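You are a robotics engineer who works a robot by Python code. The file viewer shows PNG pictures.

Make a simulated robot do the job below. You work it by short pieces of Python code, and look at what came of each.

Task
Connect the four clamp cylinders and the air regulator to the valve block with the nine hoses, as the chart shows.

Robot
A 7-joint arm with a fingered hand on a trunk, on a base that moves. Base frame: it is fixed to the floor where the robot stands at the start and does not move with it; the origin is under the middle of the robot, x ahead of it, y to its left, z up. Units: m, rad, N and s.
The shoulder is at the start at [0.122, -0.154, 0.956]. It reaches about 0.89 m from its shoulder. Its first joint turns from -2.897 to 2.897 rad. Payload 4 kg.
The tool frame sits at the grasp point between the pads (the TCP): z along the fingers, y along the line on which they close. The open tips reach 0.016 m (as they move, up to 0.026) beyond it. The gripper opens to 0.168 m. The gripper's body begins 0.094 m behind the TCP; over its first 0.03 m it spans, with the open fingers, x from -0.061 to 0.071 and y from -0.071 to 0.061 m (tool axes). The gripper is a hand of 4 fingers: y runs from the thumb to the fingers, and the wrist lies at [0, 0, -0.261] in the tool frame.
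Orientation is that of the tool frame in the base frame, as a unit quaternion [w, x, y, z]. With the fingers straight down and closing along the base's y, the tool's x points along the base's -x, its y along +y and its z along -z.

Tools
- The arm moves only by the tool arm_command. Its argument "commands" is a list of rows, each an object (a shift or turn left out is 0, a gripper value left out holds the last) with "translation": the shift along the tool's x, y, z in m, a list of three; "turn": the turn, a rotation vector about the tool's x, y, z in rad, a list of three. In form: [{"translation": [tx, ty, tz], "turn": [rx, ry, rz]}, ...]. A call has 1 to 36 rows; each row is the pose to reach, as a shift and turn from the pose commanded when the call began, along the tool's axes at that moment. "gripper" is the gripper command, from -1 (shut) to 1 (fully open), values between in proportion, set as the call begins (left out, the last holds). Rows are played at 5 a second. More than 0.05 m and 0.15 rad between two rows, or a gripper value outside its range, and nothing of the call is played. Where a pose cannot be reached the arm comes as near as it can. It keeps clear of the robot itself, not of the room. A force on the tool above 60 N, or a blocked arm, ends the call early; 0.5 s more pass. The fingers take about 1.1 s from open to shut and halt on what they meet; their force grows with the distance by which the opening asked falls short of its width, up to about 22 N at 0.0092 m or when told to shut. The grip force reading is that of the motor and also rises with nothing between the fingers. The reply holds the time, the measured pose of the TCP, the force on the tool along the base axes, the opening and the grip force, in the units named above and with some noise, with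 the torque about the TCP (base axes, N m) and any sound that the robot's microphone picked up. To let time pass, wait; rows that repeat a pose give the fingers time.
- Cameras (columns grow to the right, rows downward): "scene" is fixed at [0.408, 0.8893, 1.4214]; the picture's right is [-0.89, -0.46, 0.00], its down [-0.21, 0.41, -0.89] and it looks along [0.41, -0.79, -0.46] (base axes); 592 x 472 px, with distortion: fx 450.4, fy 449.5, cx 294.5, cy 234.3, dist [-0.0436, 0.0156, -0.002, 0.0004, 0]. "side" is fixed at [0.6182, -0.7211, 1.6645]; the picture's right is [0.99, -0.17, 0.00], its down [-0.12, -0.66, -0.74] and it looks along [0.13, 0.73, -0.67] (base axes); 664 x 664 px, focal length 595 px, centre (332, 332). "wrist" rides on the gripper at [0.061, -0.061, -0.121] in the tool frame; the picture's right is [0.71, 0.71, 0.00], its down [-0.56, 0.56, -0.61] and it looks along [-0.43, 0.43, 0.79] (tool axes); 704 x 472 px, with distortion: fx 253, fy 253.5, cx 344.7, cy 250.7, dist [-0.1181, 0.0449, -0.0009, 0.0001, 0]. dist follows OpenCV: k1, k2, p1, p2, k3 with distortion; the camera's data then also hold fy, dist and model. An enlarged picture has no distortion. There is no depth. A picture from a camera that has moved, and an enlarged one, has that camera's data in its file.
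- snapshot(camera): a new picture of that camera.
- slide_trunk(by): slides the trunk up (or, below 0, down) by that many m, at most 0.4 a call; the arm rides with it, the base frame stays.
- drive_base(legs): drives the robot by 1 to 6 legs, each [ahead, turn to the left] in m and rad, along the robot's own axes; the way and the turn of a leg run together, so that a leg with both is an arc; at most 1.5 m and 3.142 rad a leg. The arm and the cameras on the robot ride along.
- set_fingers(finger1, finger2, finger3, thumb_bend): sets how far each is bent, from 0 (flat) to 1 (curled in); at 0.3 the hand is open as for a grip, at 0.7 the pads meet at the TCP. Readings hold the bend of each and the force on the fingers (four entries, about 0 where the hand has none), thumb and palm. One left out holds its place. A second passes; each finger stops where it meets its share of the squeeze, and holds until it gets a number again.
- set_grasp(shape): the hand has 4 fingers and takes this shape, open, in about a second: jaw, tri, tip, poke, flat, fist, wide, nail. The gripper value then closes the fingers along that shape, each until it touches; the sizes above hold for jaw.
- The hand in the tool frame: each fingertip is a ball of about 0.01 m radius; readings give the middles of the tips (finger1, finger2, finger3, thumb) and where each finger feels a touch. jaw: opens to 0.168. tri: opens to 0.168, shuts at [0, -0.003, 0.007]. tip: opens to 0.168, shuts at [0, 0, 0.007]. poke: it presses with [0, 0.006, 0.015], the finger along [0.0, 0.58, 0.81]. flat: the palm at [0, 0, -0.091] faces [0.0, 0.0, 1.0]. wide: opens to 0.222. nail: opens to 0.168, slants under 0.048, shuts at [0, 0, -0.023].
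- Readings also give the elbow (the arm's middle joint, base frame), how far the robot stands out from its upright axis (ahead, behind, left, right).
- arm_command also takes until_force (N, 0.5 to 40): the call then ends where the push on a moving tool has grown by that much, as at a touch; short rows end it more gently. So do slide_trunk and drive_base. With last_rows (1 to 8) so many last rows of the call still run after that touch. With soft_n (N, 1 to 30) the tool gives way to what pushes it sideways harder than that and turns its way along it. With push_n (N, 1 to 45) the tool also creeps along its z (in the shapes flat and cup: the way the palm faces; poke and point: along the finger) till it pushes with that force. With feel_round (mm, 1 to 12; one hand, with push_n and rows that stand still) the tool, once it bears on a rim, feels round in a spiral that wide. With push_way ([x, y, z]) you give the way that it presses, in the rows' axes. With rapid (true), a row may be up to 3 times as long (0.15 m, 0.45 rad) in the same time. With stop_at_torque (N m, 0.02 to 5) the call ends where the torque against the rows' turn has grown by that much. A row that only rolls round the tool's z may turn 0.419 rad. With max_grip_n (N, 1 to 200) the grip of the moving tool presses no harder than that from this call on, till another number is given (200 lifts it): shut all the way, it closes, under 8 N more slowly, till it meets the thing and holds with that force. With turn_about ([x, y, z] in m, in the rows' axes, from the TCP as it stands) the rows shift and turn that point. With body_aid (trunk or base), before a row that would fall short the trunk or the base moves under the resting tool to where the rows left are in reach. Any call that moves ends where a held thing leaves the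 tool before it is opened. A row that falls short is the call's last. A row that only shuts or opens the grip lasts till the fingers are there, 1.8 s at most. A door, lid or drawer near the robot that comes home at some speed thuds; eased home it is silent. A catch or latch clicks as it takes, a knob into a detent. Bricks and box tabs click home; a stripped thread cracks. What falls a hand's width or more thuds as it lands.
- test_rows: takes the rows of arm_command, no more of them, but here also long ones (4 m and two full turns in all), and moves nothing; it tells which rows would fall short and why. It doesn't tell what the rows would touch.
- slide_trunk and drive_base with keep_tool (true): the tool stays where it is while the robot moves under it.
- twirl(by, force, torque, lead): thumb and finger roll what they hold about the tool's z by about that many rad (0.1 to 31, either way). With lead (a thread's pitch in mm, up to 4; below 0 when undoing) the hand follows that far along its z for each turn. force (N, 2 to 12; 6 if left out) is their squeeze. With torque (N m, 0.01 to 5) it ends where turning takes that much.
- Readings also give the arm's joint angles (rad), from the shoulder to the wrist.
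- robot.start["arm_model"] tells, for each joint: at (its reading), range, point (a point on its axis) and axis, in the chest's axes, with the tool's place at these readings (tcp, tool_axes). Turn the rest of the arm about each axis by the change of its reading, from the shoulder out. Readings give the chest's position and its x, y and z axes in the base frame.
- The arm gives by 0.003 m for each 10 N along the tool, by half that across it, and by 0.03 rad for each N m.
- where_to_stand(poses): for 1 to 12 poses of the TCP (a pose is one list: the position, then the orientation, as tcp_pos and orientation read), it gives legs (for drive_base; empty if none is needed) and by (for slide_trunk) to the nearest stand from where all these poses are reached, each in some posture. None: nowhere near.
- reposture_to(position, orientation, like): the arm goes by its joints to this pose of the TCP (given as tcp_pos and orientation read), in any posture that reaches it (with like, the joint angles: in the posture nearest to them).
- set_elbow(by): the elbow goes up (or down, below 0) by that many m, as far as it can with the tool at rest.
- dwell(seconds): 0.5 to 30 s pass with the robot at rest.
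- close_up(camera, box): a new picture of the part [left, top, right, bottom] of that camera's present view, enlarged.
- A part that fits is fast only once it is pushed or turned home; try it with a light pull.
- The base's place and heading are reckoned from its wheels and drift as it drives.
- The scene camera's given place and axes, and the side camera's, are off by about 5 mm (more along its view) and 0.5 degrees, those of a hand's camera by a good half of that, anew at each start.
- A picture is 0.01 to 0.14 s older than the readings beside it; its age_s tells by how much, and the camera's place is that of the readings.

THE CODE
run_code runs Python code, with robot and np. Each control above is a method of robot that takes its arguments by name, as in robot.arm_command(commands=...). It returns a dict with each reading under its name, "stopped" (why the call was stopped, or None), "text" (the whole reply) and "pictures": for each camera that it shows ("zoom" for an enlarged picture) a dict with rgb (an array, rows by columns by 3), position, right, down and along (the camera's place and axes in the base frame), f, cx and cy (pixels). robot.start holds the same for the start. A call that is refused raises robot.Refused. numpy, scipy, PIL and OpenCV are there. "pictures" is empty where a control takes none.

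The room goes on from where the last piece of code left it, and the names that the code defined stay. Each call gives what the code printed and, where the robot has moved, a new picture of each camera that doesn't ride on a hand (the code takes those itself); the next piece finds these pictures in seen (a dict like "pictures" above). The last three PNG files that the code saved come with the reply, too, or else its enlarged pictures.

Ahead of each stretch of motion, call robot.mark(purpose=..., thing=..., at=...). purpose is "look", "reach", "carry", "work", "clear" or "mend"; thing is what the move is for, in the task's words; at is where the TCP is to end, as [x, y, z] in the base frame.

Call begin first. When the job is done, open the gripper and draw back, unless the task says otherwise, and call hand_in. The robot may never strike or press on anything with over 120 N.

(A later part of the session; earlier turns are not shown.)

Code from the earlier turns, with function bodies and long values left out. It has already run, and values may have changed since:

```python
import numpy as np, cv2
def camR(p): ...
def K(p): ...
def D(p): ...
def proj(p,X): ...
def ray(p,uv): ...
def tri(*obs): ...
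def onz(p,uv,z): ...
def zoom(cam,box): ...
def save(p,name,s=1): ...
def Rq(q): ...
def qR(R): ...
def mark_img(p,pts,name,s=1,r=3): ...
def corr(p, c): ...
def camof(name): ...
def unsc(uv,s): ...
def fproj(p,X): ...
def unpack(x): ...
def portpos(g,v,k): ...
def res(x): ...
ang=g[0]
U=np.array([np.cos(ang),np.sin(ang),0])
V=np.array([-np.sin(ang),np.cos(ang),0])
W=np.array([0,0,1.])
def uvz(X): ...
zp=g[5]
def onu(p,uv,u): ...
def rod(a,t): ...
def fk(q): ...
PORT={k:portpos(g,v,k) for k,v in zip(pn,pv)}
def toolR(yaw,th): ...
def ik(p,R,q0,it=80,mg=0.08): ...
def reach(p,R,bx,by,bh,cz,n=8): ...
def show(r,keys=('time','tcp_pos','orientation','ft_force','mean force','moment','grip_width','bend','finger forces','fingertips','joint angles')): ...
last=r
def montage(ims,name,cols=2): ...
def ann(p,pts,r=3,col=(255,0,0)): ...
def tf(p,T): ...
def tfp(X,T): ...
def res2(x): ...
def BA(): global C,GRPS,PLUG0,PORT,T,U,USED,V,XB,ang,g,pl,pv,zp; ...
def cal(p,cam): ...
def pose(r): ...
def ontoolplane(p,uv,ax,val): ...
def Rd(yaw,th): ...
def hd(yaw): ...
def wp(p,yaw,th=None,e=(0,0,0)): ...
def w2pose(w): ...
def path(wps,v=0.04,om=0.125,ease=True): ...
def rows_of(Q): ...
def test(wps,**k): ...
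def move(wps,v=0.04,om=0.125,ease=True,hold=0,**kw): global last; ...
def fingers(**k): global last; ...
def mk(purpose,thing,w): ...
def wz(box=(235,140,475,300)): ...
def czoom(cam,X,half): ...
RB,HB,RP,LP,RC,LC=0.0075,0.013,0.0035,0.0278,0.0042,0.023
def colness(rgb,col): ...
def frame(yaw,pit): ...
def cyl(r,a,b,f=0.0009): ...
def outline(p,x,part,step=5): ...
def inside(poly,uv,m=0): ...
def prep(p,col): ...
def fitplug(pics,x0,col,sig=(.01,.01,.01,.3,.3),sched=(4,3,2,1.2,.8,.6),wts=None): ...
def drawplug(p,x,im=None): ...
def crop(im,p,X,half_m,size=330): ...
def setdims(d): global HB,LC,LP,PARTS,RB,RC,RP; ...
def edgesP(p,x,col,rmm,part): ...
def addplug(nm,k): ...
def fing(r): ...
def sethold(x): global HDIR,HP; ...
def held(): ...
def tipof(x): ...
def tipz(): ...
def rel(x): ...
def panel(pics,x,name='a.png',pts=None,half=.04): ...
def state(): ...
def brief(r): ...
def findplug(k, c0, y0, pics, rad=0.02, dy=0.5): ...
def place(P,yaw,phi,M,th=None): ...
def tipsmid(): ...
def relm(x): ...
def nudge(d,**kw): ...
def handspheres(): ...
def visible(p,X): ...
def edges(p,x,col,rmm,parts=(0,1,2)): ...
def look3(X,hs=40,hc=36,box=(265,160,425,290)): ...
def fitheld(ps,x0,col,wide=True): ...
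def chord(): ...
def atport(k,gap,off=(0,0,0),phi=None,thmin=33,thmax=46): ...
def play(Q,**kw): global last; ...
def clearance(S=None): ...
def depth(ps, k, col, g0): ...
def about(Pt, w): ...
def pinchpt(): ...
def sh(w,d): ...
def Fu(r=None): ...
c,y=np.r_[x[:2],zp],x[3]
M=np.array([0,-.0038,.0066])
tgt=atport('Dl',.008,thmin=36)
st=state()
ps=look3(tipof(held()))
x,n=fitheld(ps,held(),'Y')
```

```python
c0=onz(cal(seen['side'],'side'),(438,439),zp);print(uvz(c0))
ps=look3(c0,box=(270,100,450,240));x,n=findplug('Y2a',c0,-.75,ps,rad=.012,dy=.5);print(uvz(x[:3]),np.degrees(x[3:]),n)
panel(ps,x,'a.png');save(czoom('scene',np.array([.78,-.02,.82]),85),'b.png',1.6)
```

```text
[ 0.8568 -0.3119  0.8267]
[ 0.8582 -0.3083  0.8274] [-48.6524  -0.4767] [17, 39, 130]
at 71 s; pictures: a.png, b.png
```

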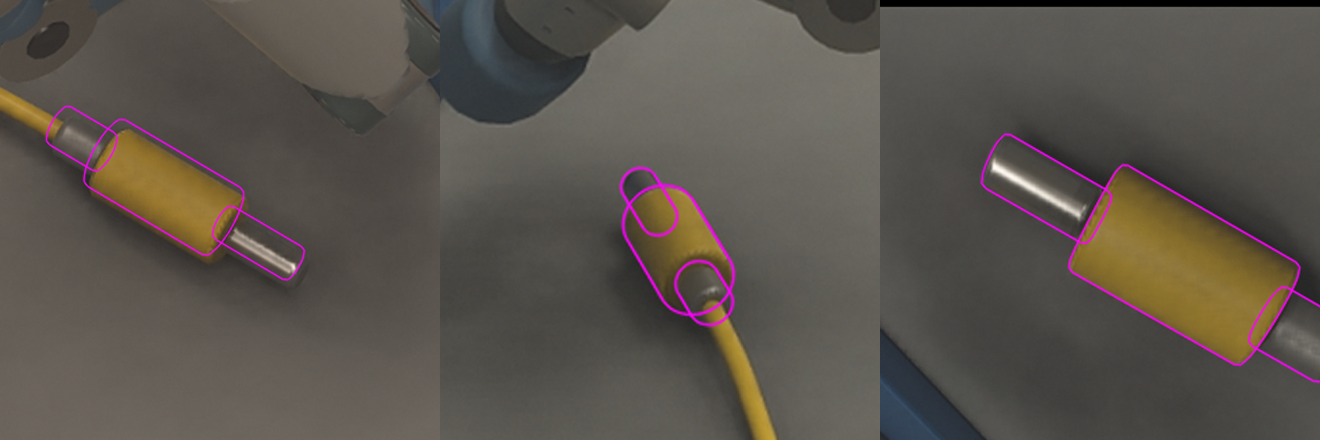

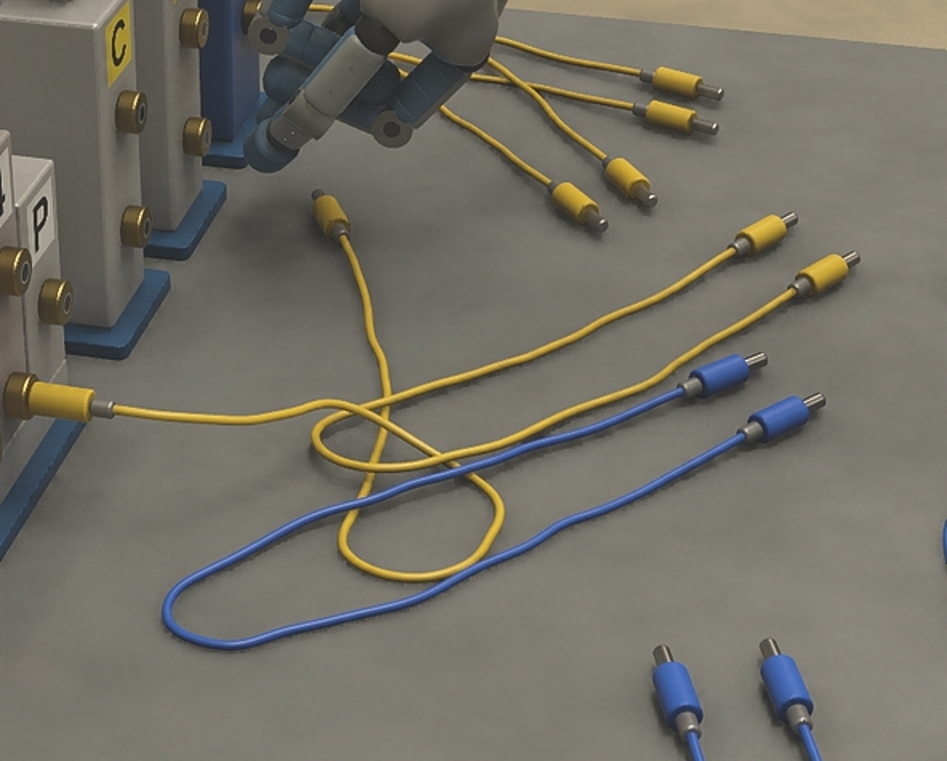

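```python
c,y=np.r_[x[:2],zp],x[3];M=np.array([0,-.0015,.0068])
pre=place(c-hd(y)*.001+W*.013,y,0,M);mk('mend','yellow hose plug',pre)
fingers(finger2=0.668,thumb_bend=0.652)
move([sh(pre,W*.03),pre],v=.03,om=.14);fing(last);print(clearance())
ps=look3(c);x,n=fitplug(ps,np.r_[c,y,0],'Y',sig=(.004,.004,.001,.1,.02));print(relm(x),n)
c,y=np.r_[x[:2],zp],x[3];M=tipsmid()[0]*[0,1,0]+[0,0,.0068]
move([place(c-hd(y)*.001+W*.0058,y,0,M)],v=.004,ease=False);fing(last);print(tipz())
if tipz().min()>6.5: nudge(-W*(tipz().min()-6.1)/1000);print(tipz())
fingers(finger2=0.705,thumb_bend=0.69);brief(last);print(tipz(),chord(),tipsmid()[2])
ps=look3(c);x,n=fitheld(ps,np.r_[c,y,0],'Y',False);print(relm(x),n);panel(ps,x)
```

```text
bend [0.87, 0.66, 1.0, 0.65] ff [0.0, 0.1, 0.0, 0.0, 0.1, 0.0] tips [0.0, 0.0178, 0.0072] [-0.0005, -0.0199, 0.0067] touch None 0.0
t 73.8 G uvz [ 0.8596 -0.3071  0.8385] yaw/tilt/roll [-48.8  38.1  -0.2] F [0.5, -0.2, 0.2]  q [ 0.11 -0.72  0.66  2.08  0.68  0.24 -0.34]
bend [0.87, 0.66, 1.0, 0.65] ff [0.0, 0.0, 0.0, 0.0, 0.1, 0.0] tips [0.0, 0.0178, 0.0072] [-0.0005, -0.0199, 0.0067] touch None 0.0
[('face', 1, 2, np.float64(25.4))]
('plug from tips ahead/left/up', array([  2. ,  -1.5, -12. ]), 'yaw/pitch', array([ 0.3, -0.3])) [80, 16, 64]
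t 74.5 G uvz [ 0.8579 -0.3079  0.8317] yaw/tilt/roll [-48.2  37.7   0.5] F [0.0, -0.3, -0.6]  q [ 0.11 -0.72  0.68  2.08  0.68  0.23 -0.34]
bend [0.87, 0.66, 1.0, 0.65] ff [0.1, 0.1, 0.0, 0.1, 0.0, 0.0] tips [0.0, 0.0178, 0.0072] [-0.0005, -0.0199, 0.0067] touch None 0.0
[4.6 5.6]
bend [0.87, 0.67, 1.0, 0.69] ff [0.0, 9.7, 0.0, 0.1, 6.9, 0.0] tips [0.0008, 0.0127, 0.0084] [-0.0005, -0.0115, 0.0055] touch [None, [0.0031, 0.0092, 0.0132], None, [0.0022, -0.0051, 0.0087]] 8.5
t 75.8 G uvz [ 0.8574 -0.3086  0.8342] yaw/tilt/roll [-48.5  37.9   0.4] F [0.3, 0.6, 3.8] [-0.26, 0.47, 1.54] q [ 0.11 -0.72  0.68  2.08  0.68  0.23 -0.34]
[5.8 9. ] 15.0 0.024407785643109865
('plug from tips ahead/left/up', array([ 2.1,  1.2, -7.1]), 'yaw/pitch', array([-5.6,  0.4])) [50, 1, 49]
at 76 s; pictures: scene, side, a.png
```

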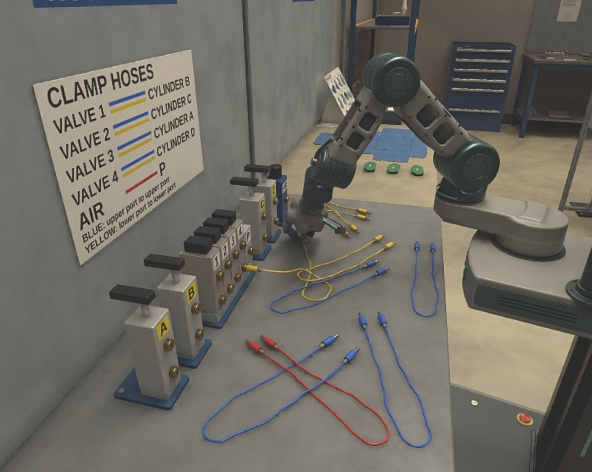

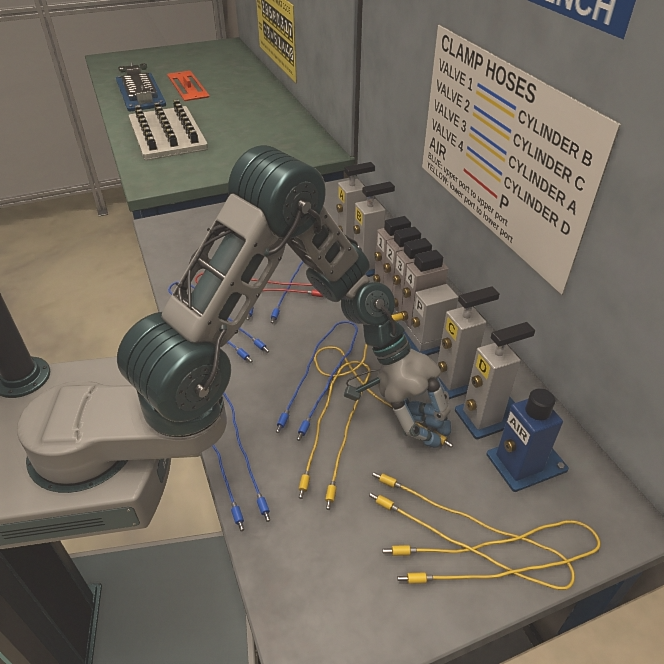

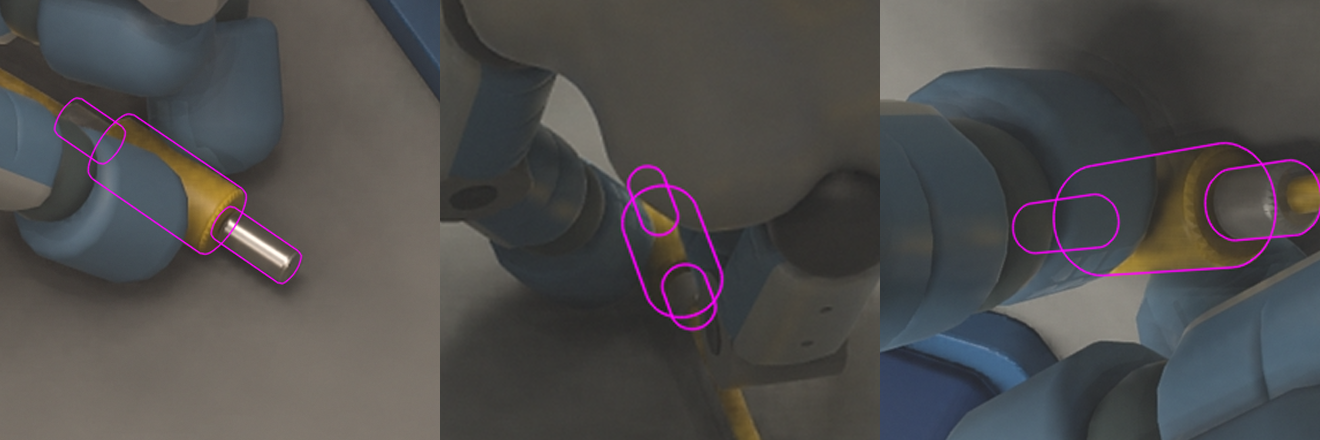

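```python
def tipw(i):
    tp,tR=pose(last);return tp+tR@np.array(last['fingertips'][i])
st=state();w1=st.copy();w1[5]-=np.radians(9);w1=about(tipw(1),w1)
play([sh(w1,-W*.001),sh(w1,-W*.004),sh(w1,-W*.004),sh(w1,-W*.004),sh(w1,-W*.004)]);fing(last);print(tipz(),chord(),tipsmid()[2])
ps=look3(c);x,n=fitheld(ps,x,'Y',False);print(relm(x),n);panel(ps,x)
```

```text
Traceback (most recent call last):
  File "code58", line 5, in <module>
    play([sh(w1,-W*.001),sh(w1,-W*.004),sh(w1,-W*.004),sh(w1,-W*.004),sh(w1,-W*.004)]);fing(last);print(tipz(),chord(),tipsmid()[2])
    ~~~~^^^^^^^^^^^^^^^^^^^^^^^^^^^^^^^^^^^^^^^^^^^^^^^^^^^^^^^^^^^^^^^^^^^^^^^^^^^^^^
  File "code46", line 4, in play
    last=robot.arm_command(commands=rows_of(Q),**kw);YAW[0]=Q[-1][3];brief(last);return last
Refused: row 1 steps farther than a row can; nothing moved
at 76 s; pictures: scene, side
```

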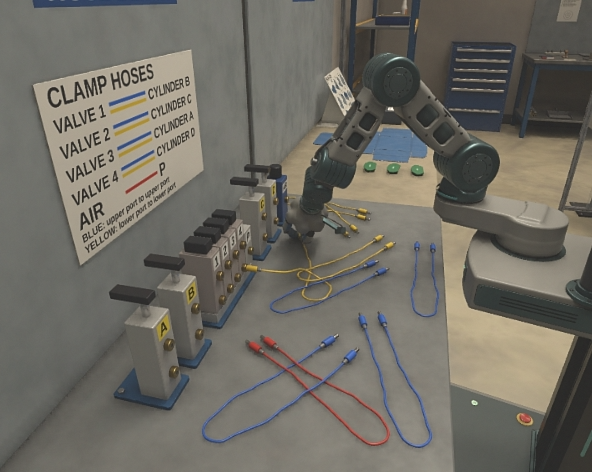

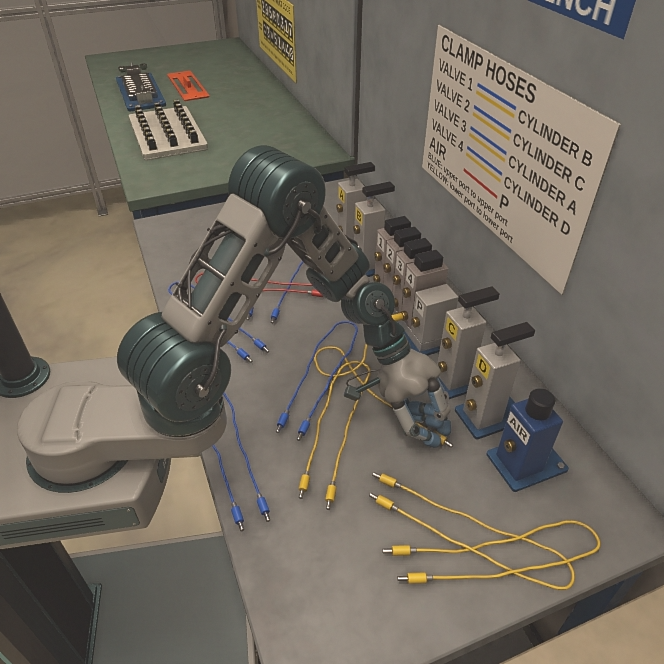

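```python
play([(st+w1)/2,sh(w1,-W*.003),sh(w1,-W*.004),sh(w1,-W*.004),sh(w1,-W*.004)]);fing(last);print(tipz(),chord(),tipsmid()[2])
ps=look3(c);x,n=fitheld(ps,x,'Y',False);print(relm(x),n);panel(ps,x)
```

```text
t 77.1 G uvz [ 0.8581 -0.3086  0.8351] yaw/tilt/roll [-48.3  38.2  -8.7] F [1.1, 1.3, 4.8] [-3.39, -0.12, 14.73] q [ 0.18 -0.79  0.62  2.23  0.63  0.   -0.28]
  >> ['stopped in row 5: the held thing left the tool; the commanded pose is now the measured one']
bend [0.87, 0.69, 1.0, 0.69] ff [0.0, 5.7, 0.0, 0.0, 10.4, 0.0] tips [0.0005, 0.0111, 0.0067] [-0.0008, -0.0127, 0.0079] touch [None, [0.002, 0.0058, 0.0103], None, [0.0042, -0.0107, 0.0148]] 8.5
[9.6 6.6] 17.2 0.023865665714578342
('plug from tips ahead/left/up', array([ 0.9,  2. , -8.5]), 'yaw/pitch', array([ 6.6, -0.6])) [71, 13, 37]
at 77 s; pictures: scene, side, a.png
```

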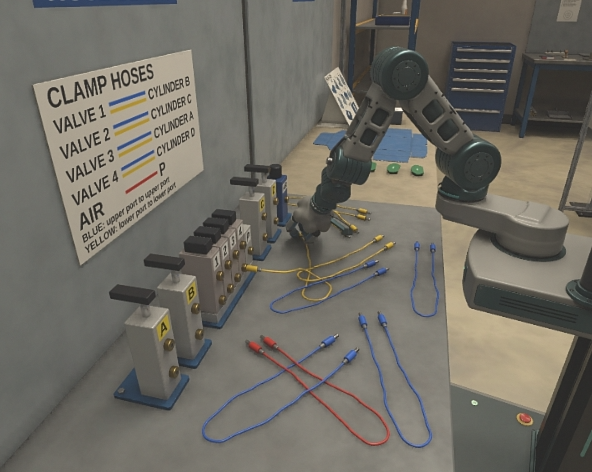

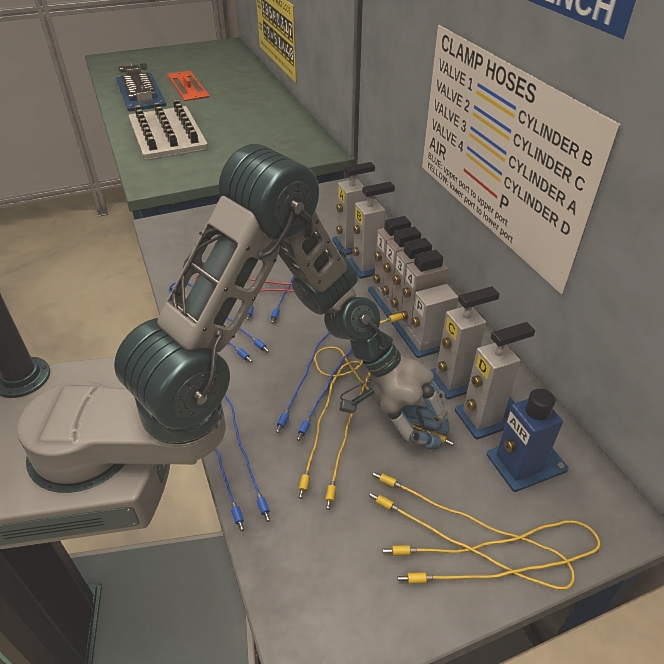

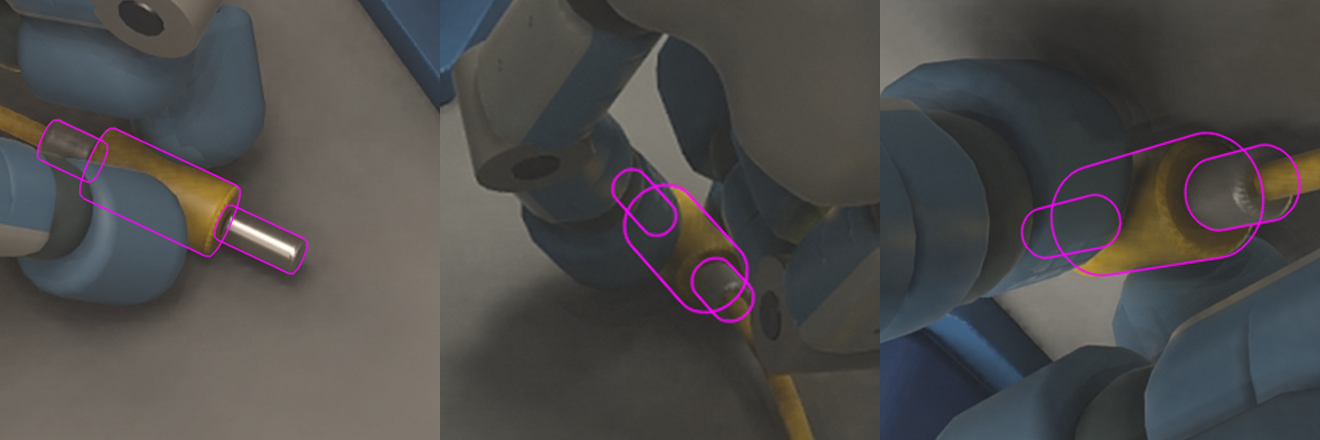

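```python
st=state();w1=sh(st,W*.003);w1[5]=0;move([w1],v=.005,om=.1,ease=False)
fingers(finger2=0.73,thumb_bend=0.55)
MF=np.array([0,-.0105,-.0005]);PH=np.radians(8)
def nestpose(c,y,up=.010,side=1):
    l=np.cross(W,hd(y));return place(c-hd(y)*.0035+l*.002*side+W*up,y,PH*side,MF*[1,side,1])
ps=look3(c);x,n=findplug('Y2a',x[:3],x[3],ps,rad=.01,dy=.25);print(uvz(x[:3]),np.degrees(x[3:]),n)
c,y=np.r_[x[:2],zp],x[3]
move([nestpose(c,y,.0105)],v=.006,om=.1,ease=False);fing(last);print(tipz())
ps=look3(c);x,n=fitplug(ps,np.r_[c,y,0],'Y',sig=(.004,.004,.001,.1,.02));print(relm(x),n);panel(ps,x)
tp,tR=pose(last);print('in tool',tR.T@(x[:3]-tp))
```

```text
t 77.9 G uvz [ 0.8566 -0.3085  0.8379] yaw/tilt/roll [-48.5  38.3  -0.1] F [0.3, -0.7, 6.4]  q [ 0.11 -0.72  0.67  2.09  0.68  0.22 -0.34]
bend [0.87, 0.74, 1.0, 0.55] ff [0.0, 0.3, 0.0, 0.1, 0.0, 0.0] tips [-0.0005, 0.0015, 0.0024] [0.0006, -0.0402, 0.0065] touch [None, [0.0046, -0.0026, 0.0065], None, None] 0.5
[ 0.8518 -0.3109  0.8273] [-51.887   -0.0829] [110, 0, 92]
t 80.6 G uvz [ 0.8625 -0.308   0.8296] yaw/tilt/roll [-51.8  37.6   7.6] F [0.0, 0.9, -0.4]  q [ 0.03 -0.62  0.8   1.86  0.75  0.45 -0.39]
bend [0.87, 0.73, 1.0, 0.55] ff [0.0, 0.1, 0.0, 0.0, 0.0, 0.0] tips [0.0002, 0.0034, 0.0018] [0.0006, -0.0402, 0.0065] touch None 0.0
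[6.5 7.1]
('plug from tips ahead/left/up', array([ 1.3,  4.8, -5.7]), 'yaw/pitch', array([ 0.8, -0.8])) [114, 1, 44]
in tool [ 0.0025 -0.0129  0.0088]
at 81 s; pictures: scene, side, a.png
```

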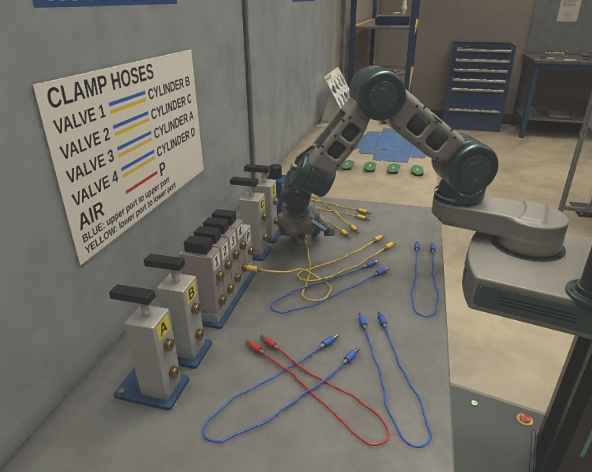

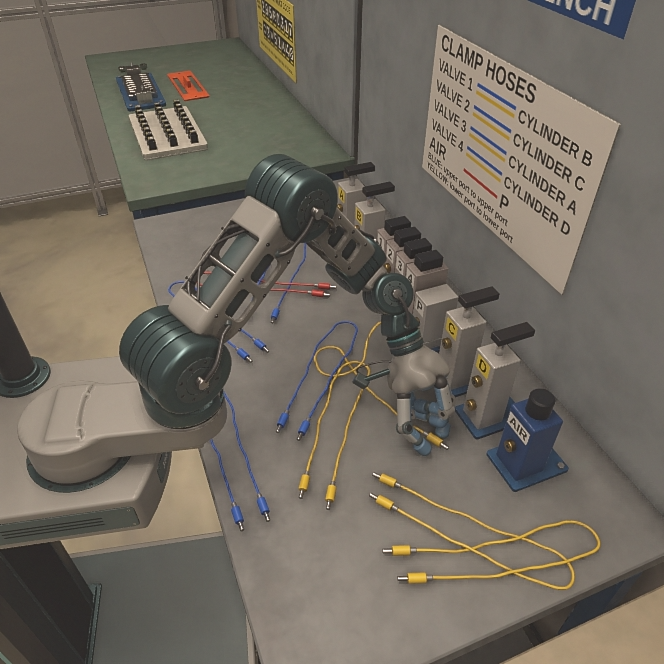

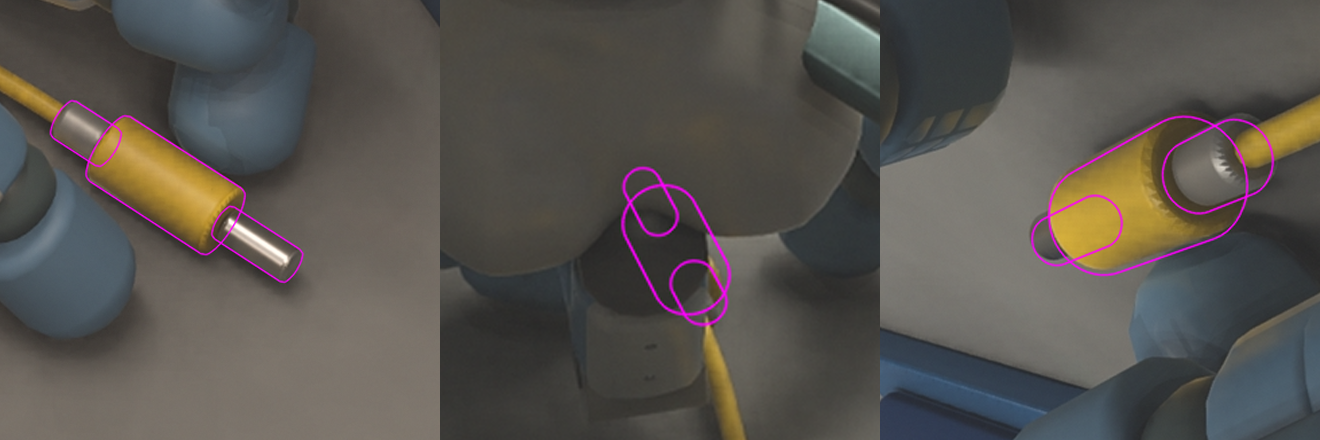

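```python
def slants():
    out=[]
    for i,sg in((1,1),(3,-1)):
        t=last['fingertips'][i];Dv=np.array([sg*t[1]-.045,t[2]+.097]);L1,L2=.0563,.0604
        mid=np.arccos(np.clip((Dv@Dv-L1*L1-L2*L2)/(2*L1*L2),-1,1));pr=np.arctan2(Dv[0],Dv[1])+np.arctan2(L2*np.sin(mid),L1+L2*np.cos(mid));out.append(round(np.degrees(mid-pr)))
    return out
def grip(): 
    t=last.get('touch') or [None]*4;tp_=last['fingertips']
    print('  ff',last['finger forces'][1],last['finger forces'][4],'bend',last['bend'][1],last['bend'][3],'slant',slants(),'sep',round(tipsmid()[2]*1e3,1),'chord',chord(),'tips',[np.round(np.array(tp_[i][1:])*1e3,1).tolist() for i in(1,3)],'touch-tip',[None if t[i] is None else np.round((np.array(t[i])-tp_[i])*1e3,1).tolist() for i in(1,3)])
fingers(finger2=1.0,thumb_bend=1.0);brief(last);grip();print(tipz())
ps=look3(c);x,n=fitheld(ps,x,'Y');print(relm(x),n);panel(ps,x)
```

```text
bend [0.87, 0.76, 1.0, 0.62] ff [0.1, 10.0, 0.1, 0.0, 10.2, 0.0] tips [0.0, -0.0026, -0.0027] [0.0009, -0.0252, 0.0043] touch [None, [0.0039, -0.0065, 0.006], None, [0.0022, -0.0181, 0.0066]] 10.4
t 81.6 G uvz [ 0.8622 -0.3082  0.83  ] yaw/tilt/roll [-51.7  37.7   7.6] F [-0.1, 0.5, 1.8] [-0.19, -0.11, 0.95] q [ 0.03 -0.62  0.8   1.87  0.75  0.45 -0.39]
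  ff 10.0 10.2 bend 0.76 0.62 slant [51, 38] sep 23.7 chord 11.7 tips [[-2.6, -2.7], [-25.2, 4.3]] touch-tip [[3.9, -3.9, 8.7], [1.3, 7.1, 2.3]]
[11.1  7.5]
('plug from tips ahead/left/up', array([ 1.9, -0.3, -9.1]), 'yaw/pitch', array([-0.8, -0.9])) [58, 0, 42]
at 82 s; pictures: scene, side, a.png
```

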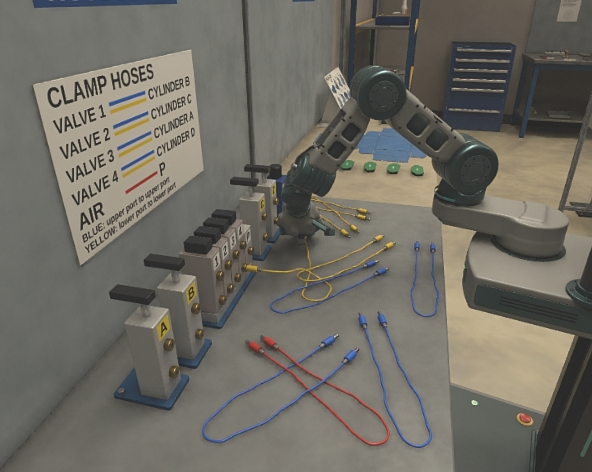

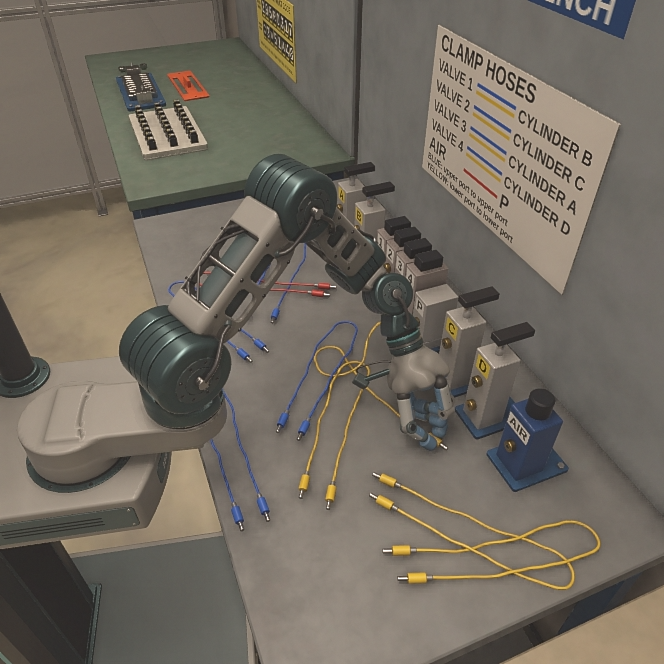

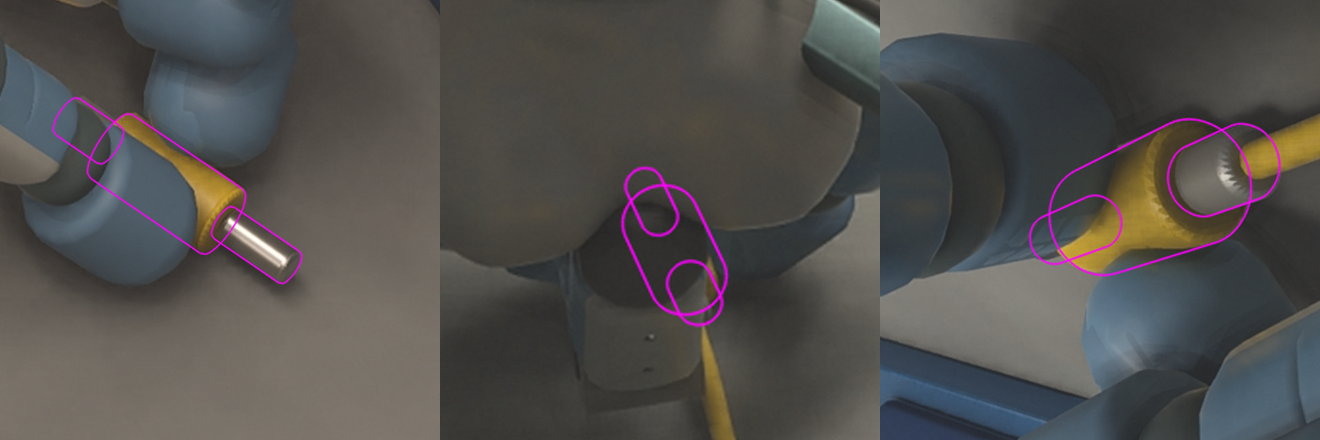

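```python
def contacts(x):
    tp,tR=pose(last);F=frame(x[3],x[4]);o=[]
    for i in(1,3):
        t=(last.get('touch') or [None]*4)[i]
        if t is None: o.append(None);continue
        e=F.T@(tp+tR@np.array(t)-x[:3])*1e3;o.append(dict(ax=round(e[0],1),rad=round(np.hypot(e[1],e[2]),1),ang=round(np.degrees(np.arctan2(e[2],abs(e[1]))))))
    return str(o).replace('np.float64','')
print(contacts(x));sethold(x);mk('carry','yellow hose plug',atport('Dl',.010))
st=state();move([sh(st,W*.03)],v=.015,ease=False,hold=1);grip()
ps=look3(tipof(held()));x,n=fitheld(ps,held(),'Y');print(relm(x),n,contacts(x));panel(ps,x)
```

```text
[{'ax': (-1.4), 'rad': (7.1), 'ang': 15}, {'ax': (-0.5), 'rad': (5.9), 'ang': 38}]
t 82.6 G uvz [ 0.862  -0.3091  0.8589] yaw/tilt/roll [-51.8  37.8   7.7] F [0.6, 1.0, 0.4]  q [ 0.03 -0.62  0.71  1.88  0.78  0.5  -0.44]
  ff 10.1 9.4 bend 0.76 0.62 slant [51, 36] sep 24.0 chord 12.9 tips [[-2.6, -2.7], [-25.0, 5.9]] touch-tip [[4.4, -2.7, 8.8], [1.5, 7.1, 1.4]]
('plug from tips ahead/left/up', array([ 1.9,  2.4, -9. ]), 'yaw/pitch', array([-4.9,  2.8])) [44, 0, 50] [{'ax': (-2.3), 'rad': (5.6), 'ang': 21}, {'ax': (0.6), 'rad': (8.2), 'ang': 28}]
at 83 s; pictures: scene, side, a.png
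```

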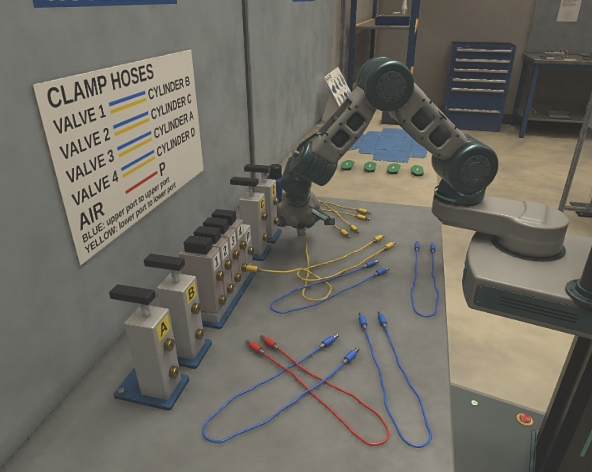

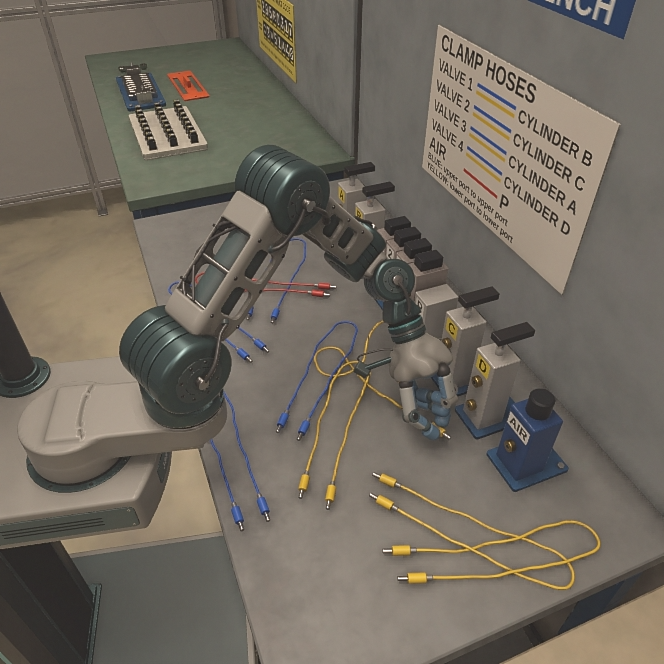

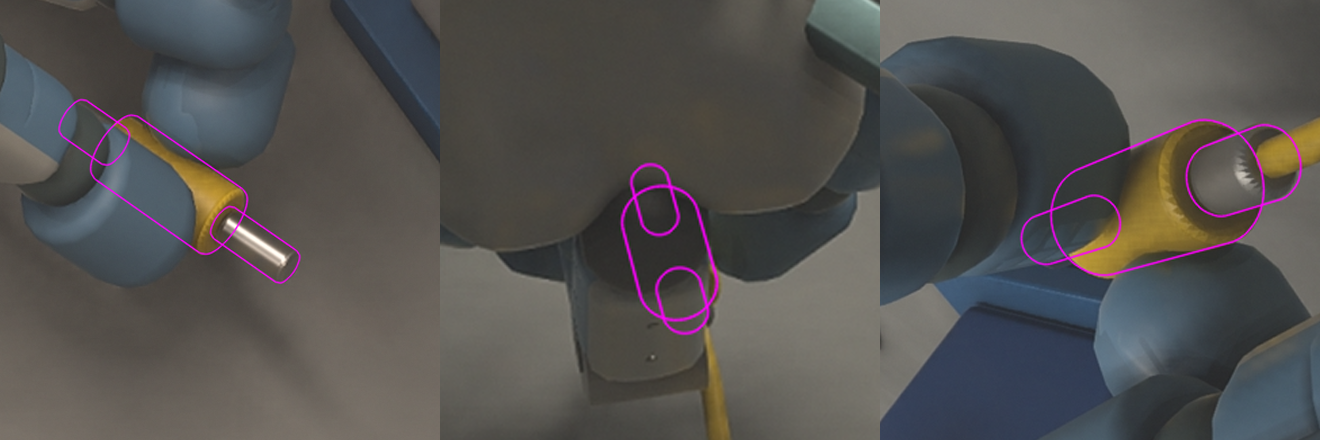

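```python
sethold(x);tgt=atport('Dl',.008,thmin=38);st=state()
mid=(st+tgt)/2;mid[:3]+=W*.012-U*.008
move([mid],v=.03,om=.145,ease=False);grip()
ps=look3(tipof(held()));x,n=fitheld(ps,held(),'Y');print(relm(x),n,contacts(x));p1=ps;x1=x
if not last['stopped']:
    sethold(x);tgt=atport('Dl',.008,thmin=38)
    move([sh(tgt,-U*.012),tgt],v=.03,om=.145,ease=False);grip()
    ps=look3(tipof(held()));x,n=fitheld(ps,held(),'Y');print(relm(x),n,contacts(x),'tip-port',uvz(tipof(x)-PORT['Dl'])*1000)
panel(p1,x1,'a.png');panel(ps,x,'b.png')
```

```text
t 84.1 G uvz [ 0.8666 -0.2978  0.8777] yaw/tilt/roll [-17.2  38.1   8.1] F [-0.7, -0.4, -0.3]  q [ 0.19 -0.81  0.46  2.25  0.61  0.09 -0.78]
  ff 10.0 9.2 bend 0.76 0.62 slant [51, 38] sep 23.4 chord 13.1 tips [[-2.6, -2.7], [-24.8, 4.7]] touch-tip [[3.8, -3.5, 10.0], [2.0, 5.7, 1.9]]
('plug from tips ahead/left/up', array([  1.6,   1.8, -11. ]), 'yaw/pitch', array([0.6, 1.8])) [43, 1, 43] [{'ax': (0.1), 'rad': (5.6), 'ang': 31}, {'ax': (-0.3), 'rad': (9.9), 'ang': 36}]
t 85.6 G uvz [ 0.8892 -0.2855  0.875 ] yaw/tilt/roll [11.4 37.7  8. ] F [-0.5, -0.1, -0.1]  q [ 0.42 -0.87  0.42  2.27  0.28 -0.17 -1.33]
  ff 9.9 9.2 bend 0.76 0.62 slant [51, 38] sep 23.4 chord 12.1 tips [[-2.6, -2.7], [-24.8, 4.7]] touch-tip [[3.8, -2.9, 9.6], [1.8, 7.3, 2.7]]
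('plug from tips ahead/left/up', array([ 0.2, -0. , -9.1]), 'yaw/pitch', array([-0.9,  0.4])) [35, 18, 48] [{'ax': (0.9), 'rad': (7.4), 'ang': 10}, {'ax': (1.8), 'rad': (5.7), 'ang': 35}] tip-port [-7.7758 -2.0272  1.1081]
at 86 s; pictures: scene, side, a.png, b.png
```

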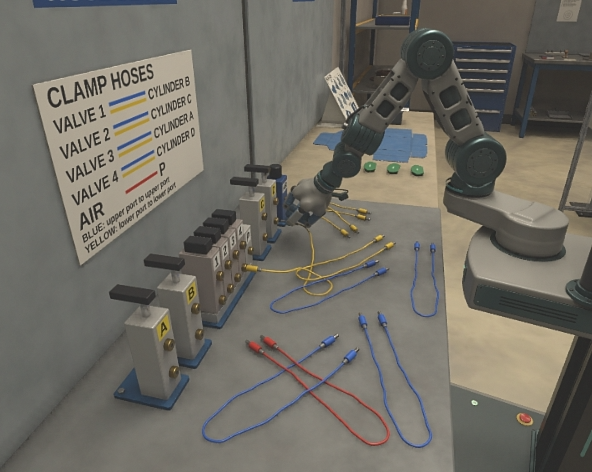

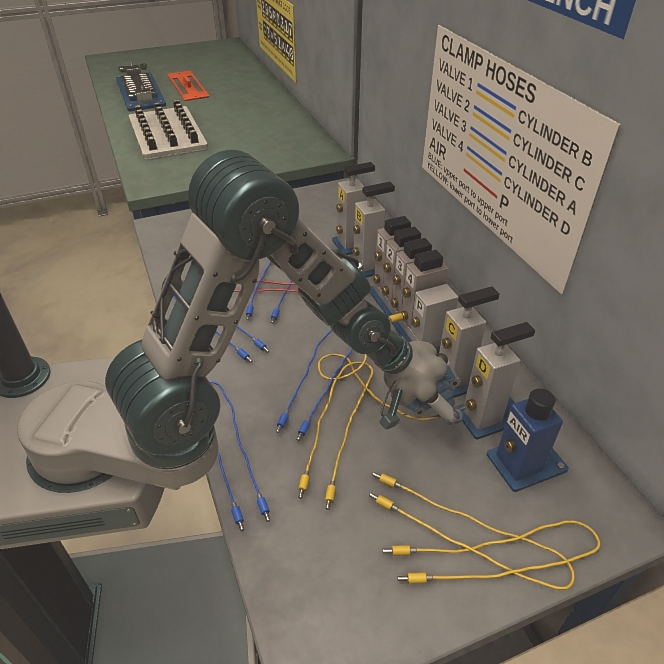

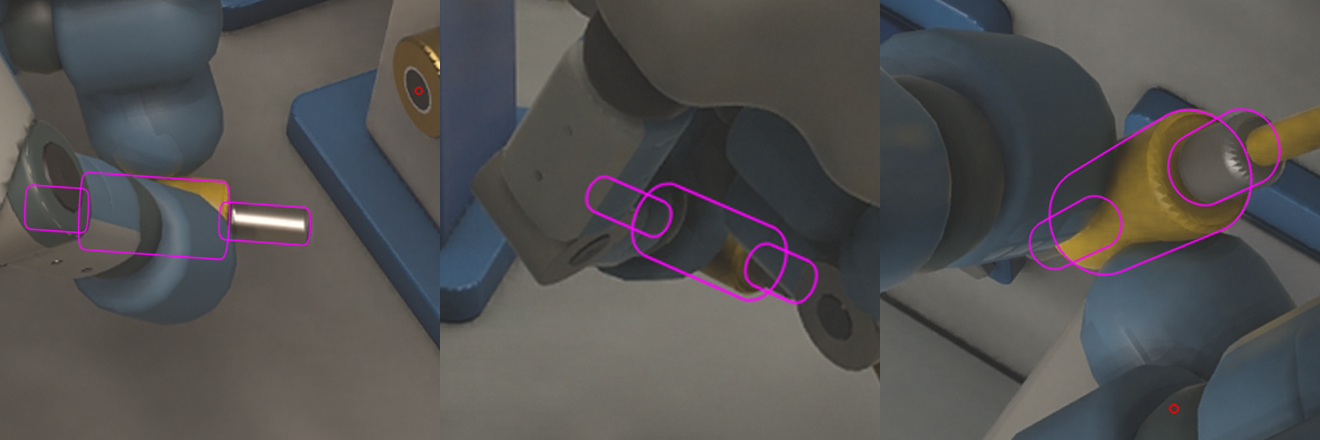

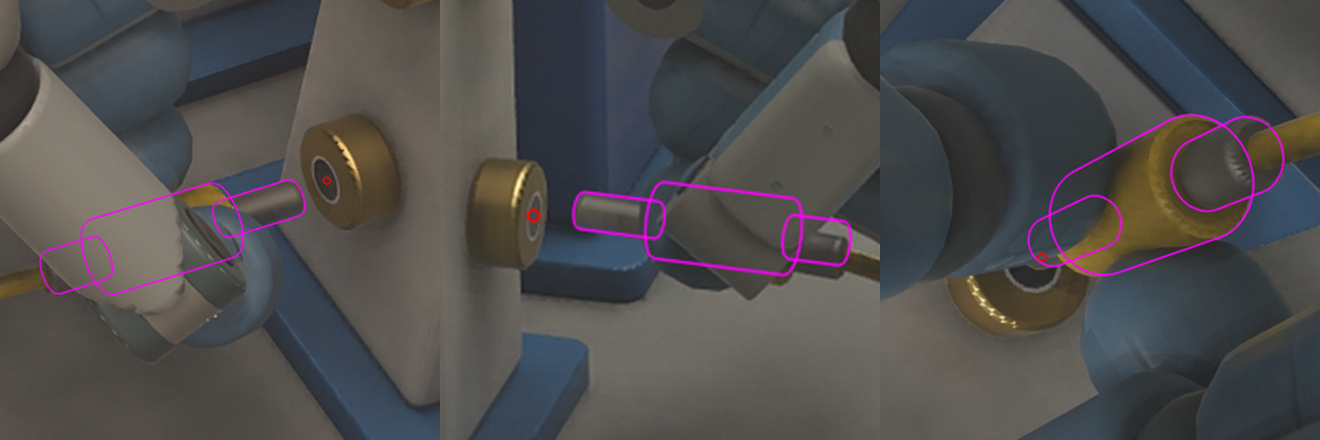

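```python
def fitheld(ps,x0,col,wide=True,ww=.45):
    res=[];wts=[1 if p['position'][2]>1.3 else ww for p in ps]
    for dy,dp in ([(0,0),(.15,0),(-.15,0),(0,.15),(0,-.15)] if wide else [(0,0)]):
        res.append(fitplug(ps,x0+[0,0,0,dy,dp],col,sig=(.004,.004,.004,.25,.25),sched=(3,2,1.4,1,.7,.5),wts=wts))
    return max(res,key=lambda t:np.dot(t[1],wts))
x,n=fitheld(ps,x,'Y');print(relm(x),n,'tip-port',uvz(tipof(x)-PORT['Dl'])*1000)
sethold(x);mk('work','yellow hose plug',atport('Dl',-.015))
Q=[atport('Dl',g_,off=(0,0,dz),thmin=37) for g_,dz in((.005,0),(.002,0),(-.002,0),(-.006,0),(-.010,-.0005),(-.014,-.001),(-.018,-.001),(-.021,-.001))]
play(Q,until_force=18.);grip();print(Fu(),clearance())
ps=look3(PORT['Dl']);x,n=depth(ps,'Dl','Y',(0,.002,.005));print(uvz(tipof(x)-PORT['Dl'])*1000,n,relm(x));panel(ps,x)
```

```text
('plug from tips ahead/left/up', array([-0.2,  0.1, -9.3]), 'yaw/pitch', array([-0.8,  0.3])) [34, 21, 46] tip-port [-8.2066 -1.8983  0.9266]
t 88.2 G uvz [ 0.9145 -0.2859  0.8761] yaw/tilt/roll [12.9 37.8  8.8] F [-6.1, -2.0, 4.5]  q [ 0.41 -0.82  0.48  2.17  0.26 -0.13 -1.4 ]
  ff 0.1 7.5 bend 0.78 0.63 slant [54, 39] sep 16.7 chord None tips [[-5.7, -4.9], [-19.3, 4.8]] touch-tip [None, [-0.7, 2.1, 5.9]]
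[-6.4 -0.7  4.5] [('Du', 2, 2, np.float64(-2.2)), ('Dl', 3, 0, np.float64(-2.2)), ('face', 2, 2, np.float64(3.9))]
[12.1132  1.2243  1.047 ] [0, 15, 42] ('plug from tips ahead/left/up', array([ -4.6,   1.4, -14.5]), 'yaw/pitch', array([-0.5,  7.4]))
at 88 s; pictures: scene, side, a.png
```

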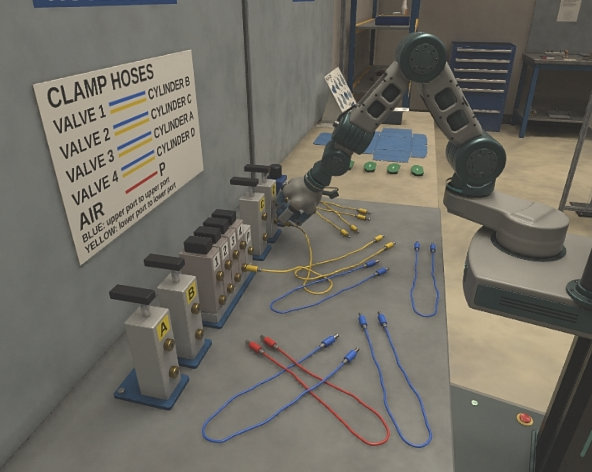

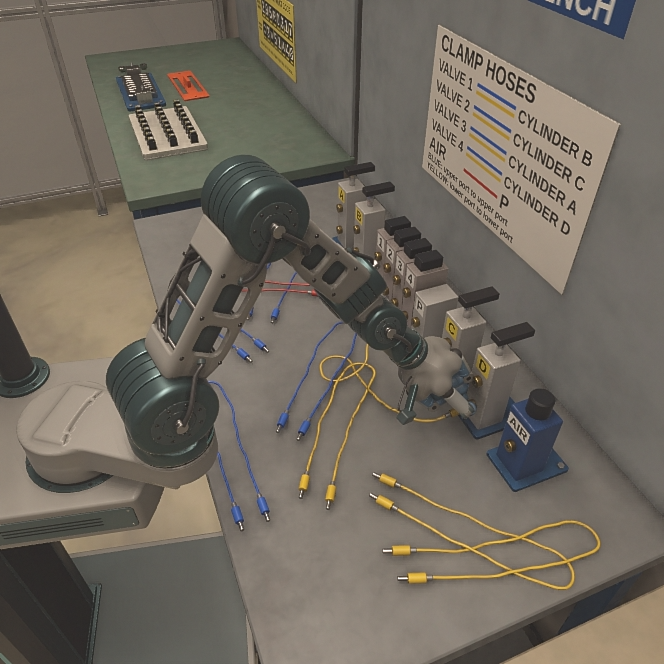

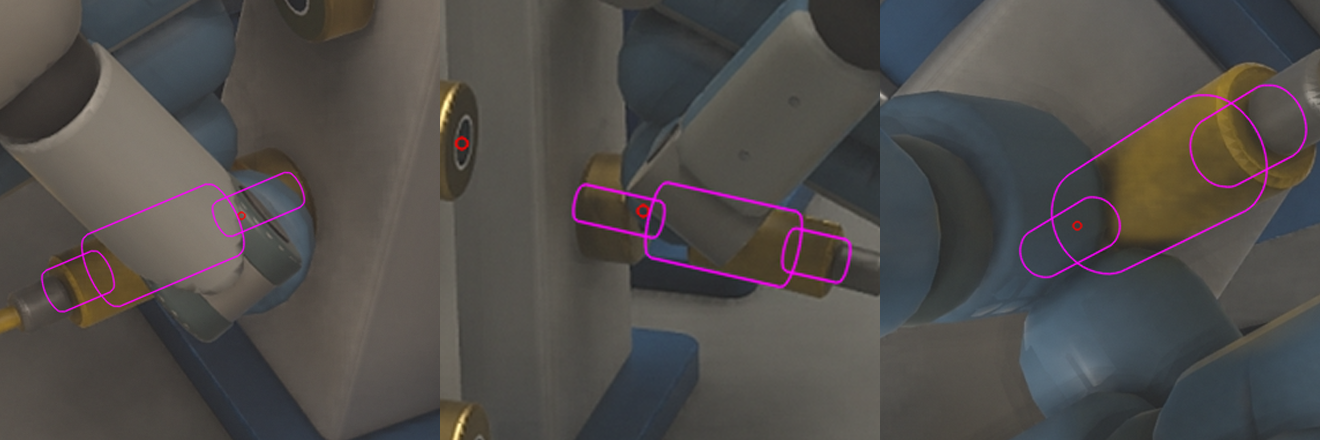

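```python
def inport(ps,k,col,deps=(.015,.010,.005),pits=(0,)):
    res=[]
    for dd in deps:
        for pt in pits:
            d=frame(ang,pt)[:,0];res.append(fitplug(ps,np.r_[PORT[k]+d*(dd-LP),ang,pt],col,sig=(.002,.002,.002,.08,.08),sched=(2.5,1.6,1,.7,.5)))
    x,n=max(res,key=lambda t:sum(t[1]));return x,n
def prep_in(x,k): return 'depth/left/up',(uvz(tipof(x)-PORT[k])*1e3).round(1),'yaw/pitch',np.degrees([x[3]-ang,x[4]]).round(1)
x,n=inport(ps,'Dl','Y',(.002,.004,.006),(0.05,.15));print(prep_in(x,'Dl'),n,relm(x),contacts(x));panel(ps,x)
```

```text
('depth/left/up', array([4.1, 1. , 1. ]), 'yaw/pitch', array([-0. ,  9.6])) [5, 40, 75] ('plug from tips ahead/left/up', array([-12.5,   1.5, -15.6]), 'yaw/pitch', array([-0.9,  9.6])) [None, {'ax': (20.9), 'rad': (9.0), 'ang': 35}]
at 88 s; pictures: a.png
```

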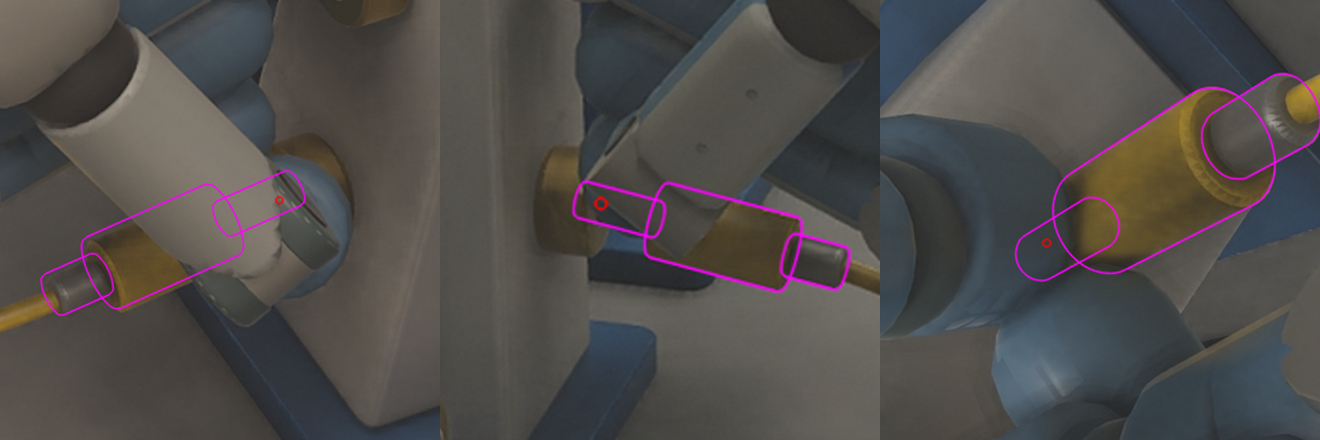

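```python
mk('mend','yellow hose plug',wp(x[:3],ang))
st=state();move([sh(st,W*.005-U*.005)],v=.005,ease=False)
fingers(finger2=0.69,thumb_bend=0.61)
MD=np.array([0,-.0075,.0065])
w1=place(x[:3]-U*.004+W*.001,ang,np.radians(6),MD,np.radians(38));st=state()
move([sh(st,-U*.014),w1],v=.007,om=.07,ease=False);fing(last)
ps=look3(PORT['Dl']);x,n=fitheld(ps,x,'Y',ww=.7);print(prep_in(x,'Dl'),n,relm(x));panel(ps,x)
```

```text
t 89.3 G uvz [ 0.9126 -0.2844  0.8787] yaw/tilt/roll [12.7 37.5  8.1] F [0.5, -1.1, 0.8]  q [ 0.42 -0.83  0.46  2.17  0.25 -0.12 -1.4 ]
  >> ['stopped in row 2: the held thing left the tool; the commanded pose is now the measured one']
bend [0.87, 0.7, 1.0, 0.61] ff [0.0, 0.0, 0.0, 0.0, 0.1, 0.0] tips [-0.0003, 0.0112, 0.0062] [0.0007, -0.0284, 0.0073] touch None 0.0
t 91.5 G uvz [ 0.892  -0.2895  0.8672] yaw/tilt/roll [12.1 38.   6.3] F [-0.3, 0.2, 0.3]  q [ 0.45 -0.85  0.45  2.25  0.22 -0.2  -1.39]
bend [0.87, 0.69, 1.0, 0.61] ff [0.0, 0.0, 0.0, 0.0, 0.0, 0.0] tips [-0.0001, 0.0108, 0.0067] [0.0007, -0.0284, 0.0073] touch None 0.1
('depth/left/up', array([ 4.1,  0.5, -0.1]), 'yaw/pitch', array([-1. ,  5.4])) [58, 23, 79] ('plug from tips ahead/left/up', array([5.1, 2.3, 0.5]), 'yaw/pitch', array([-1.2,  5.4]))
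at 91 s; pictures: scene, side, a.png
```

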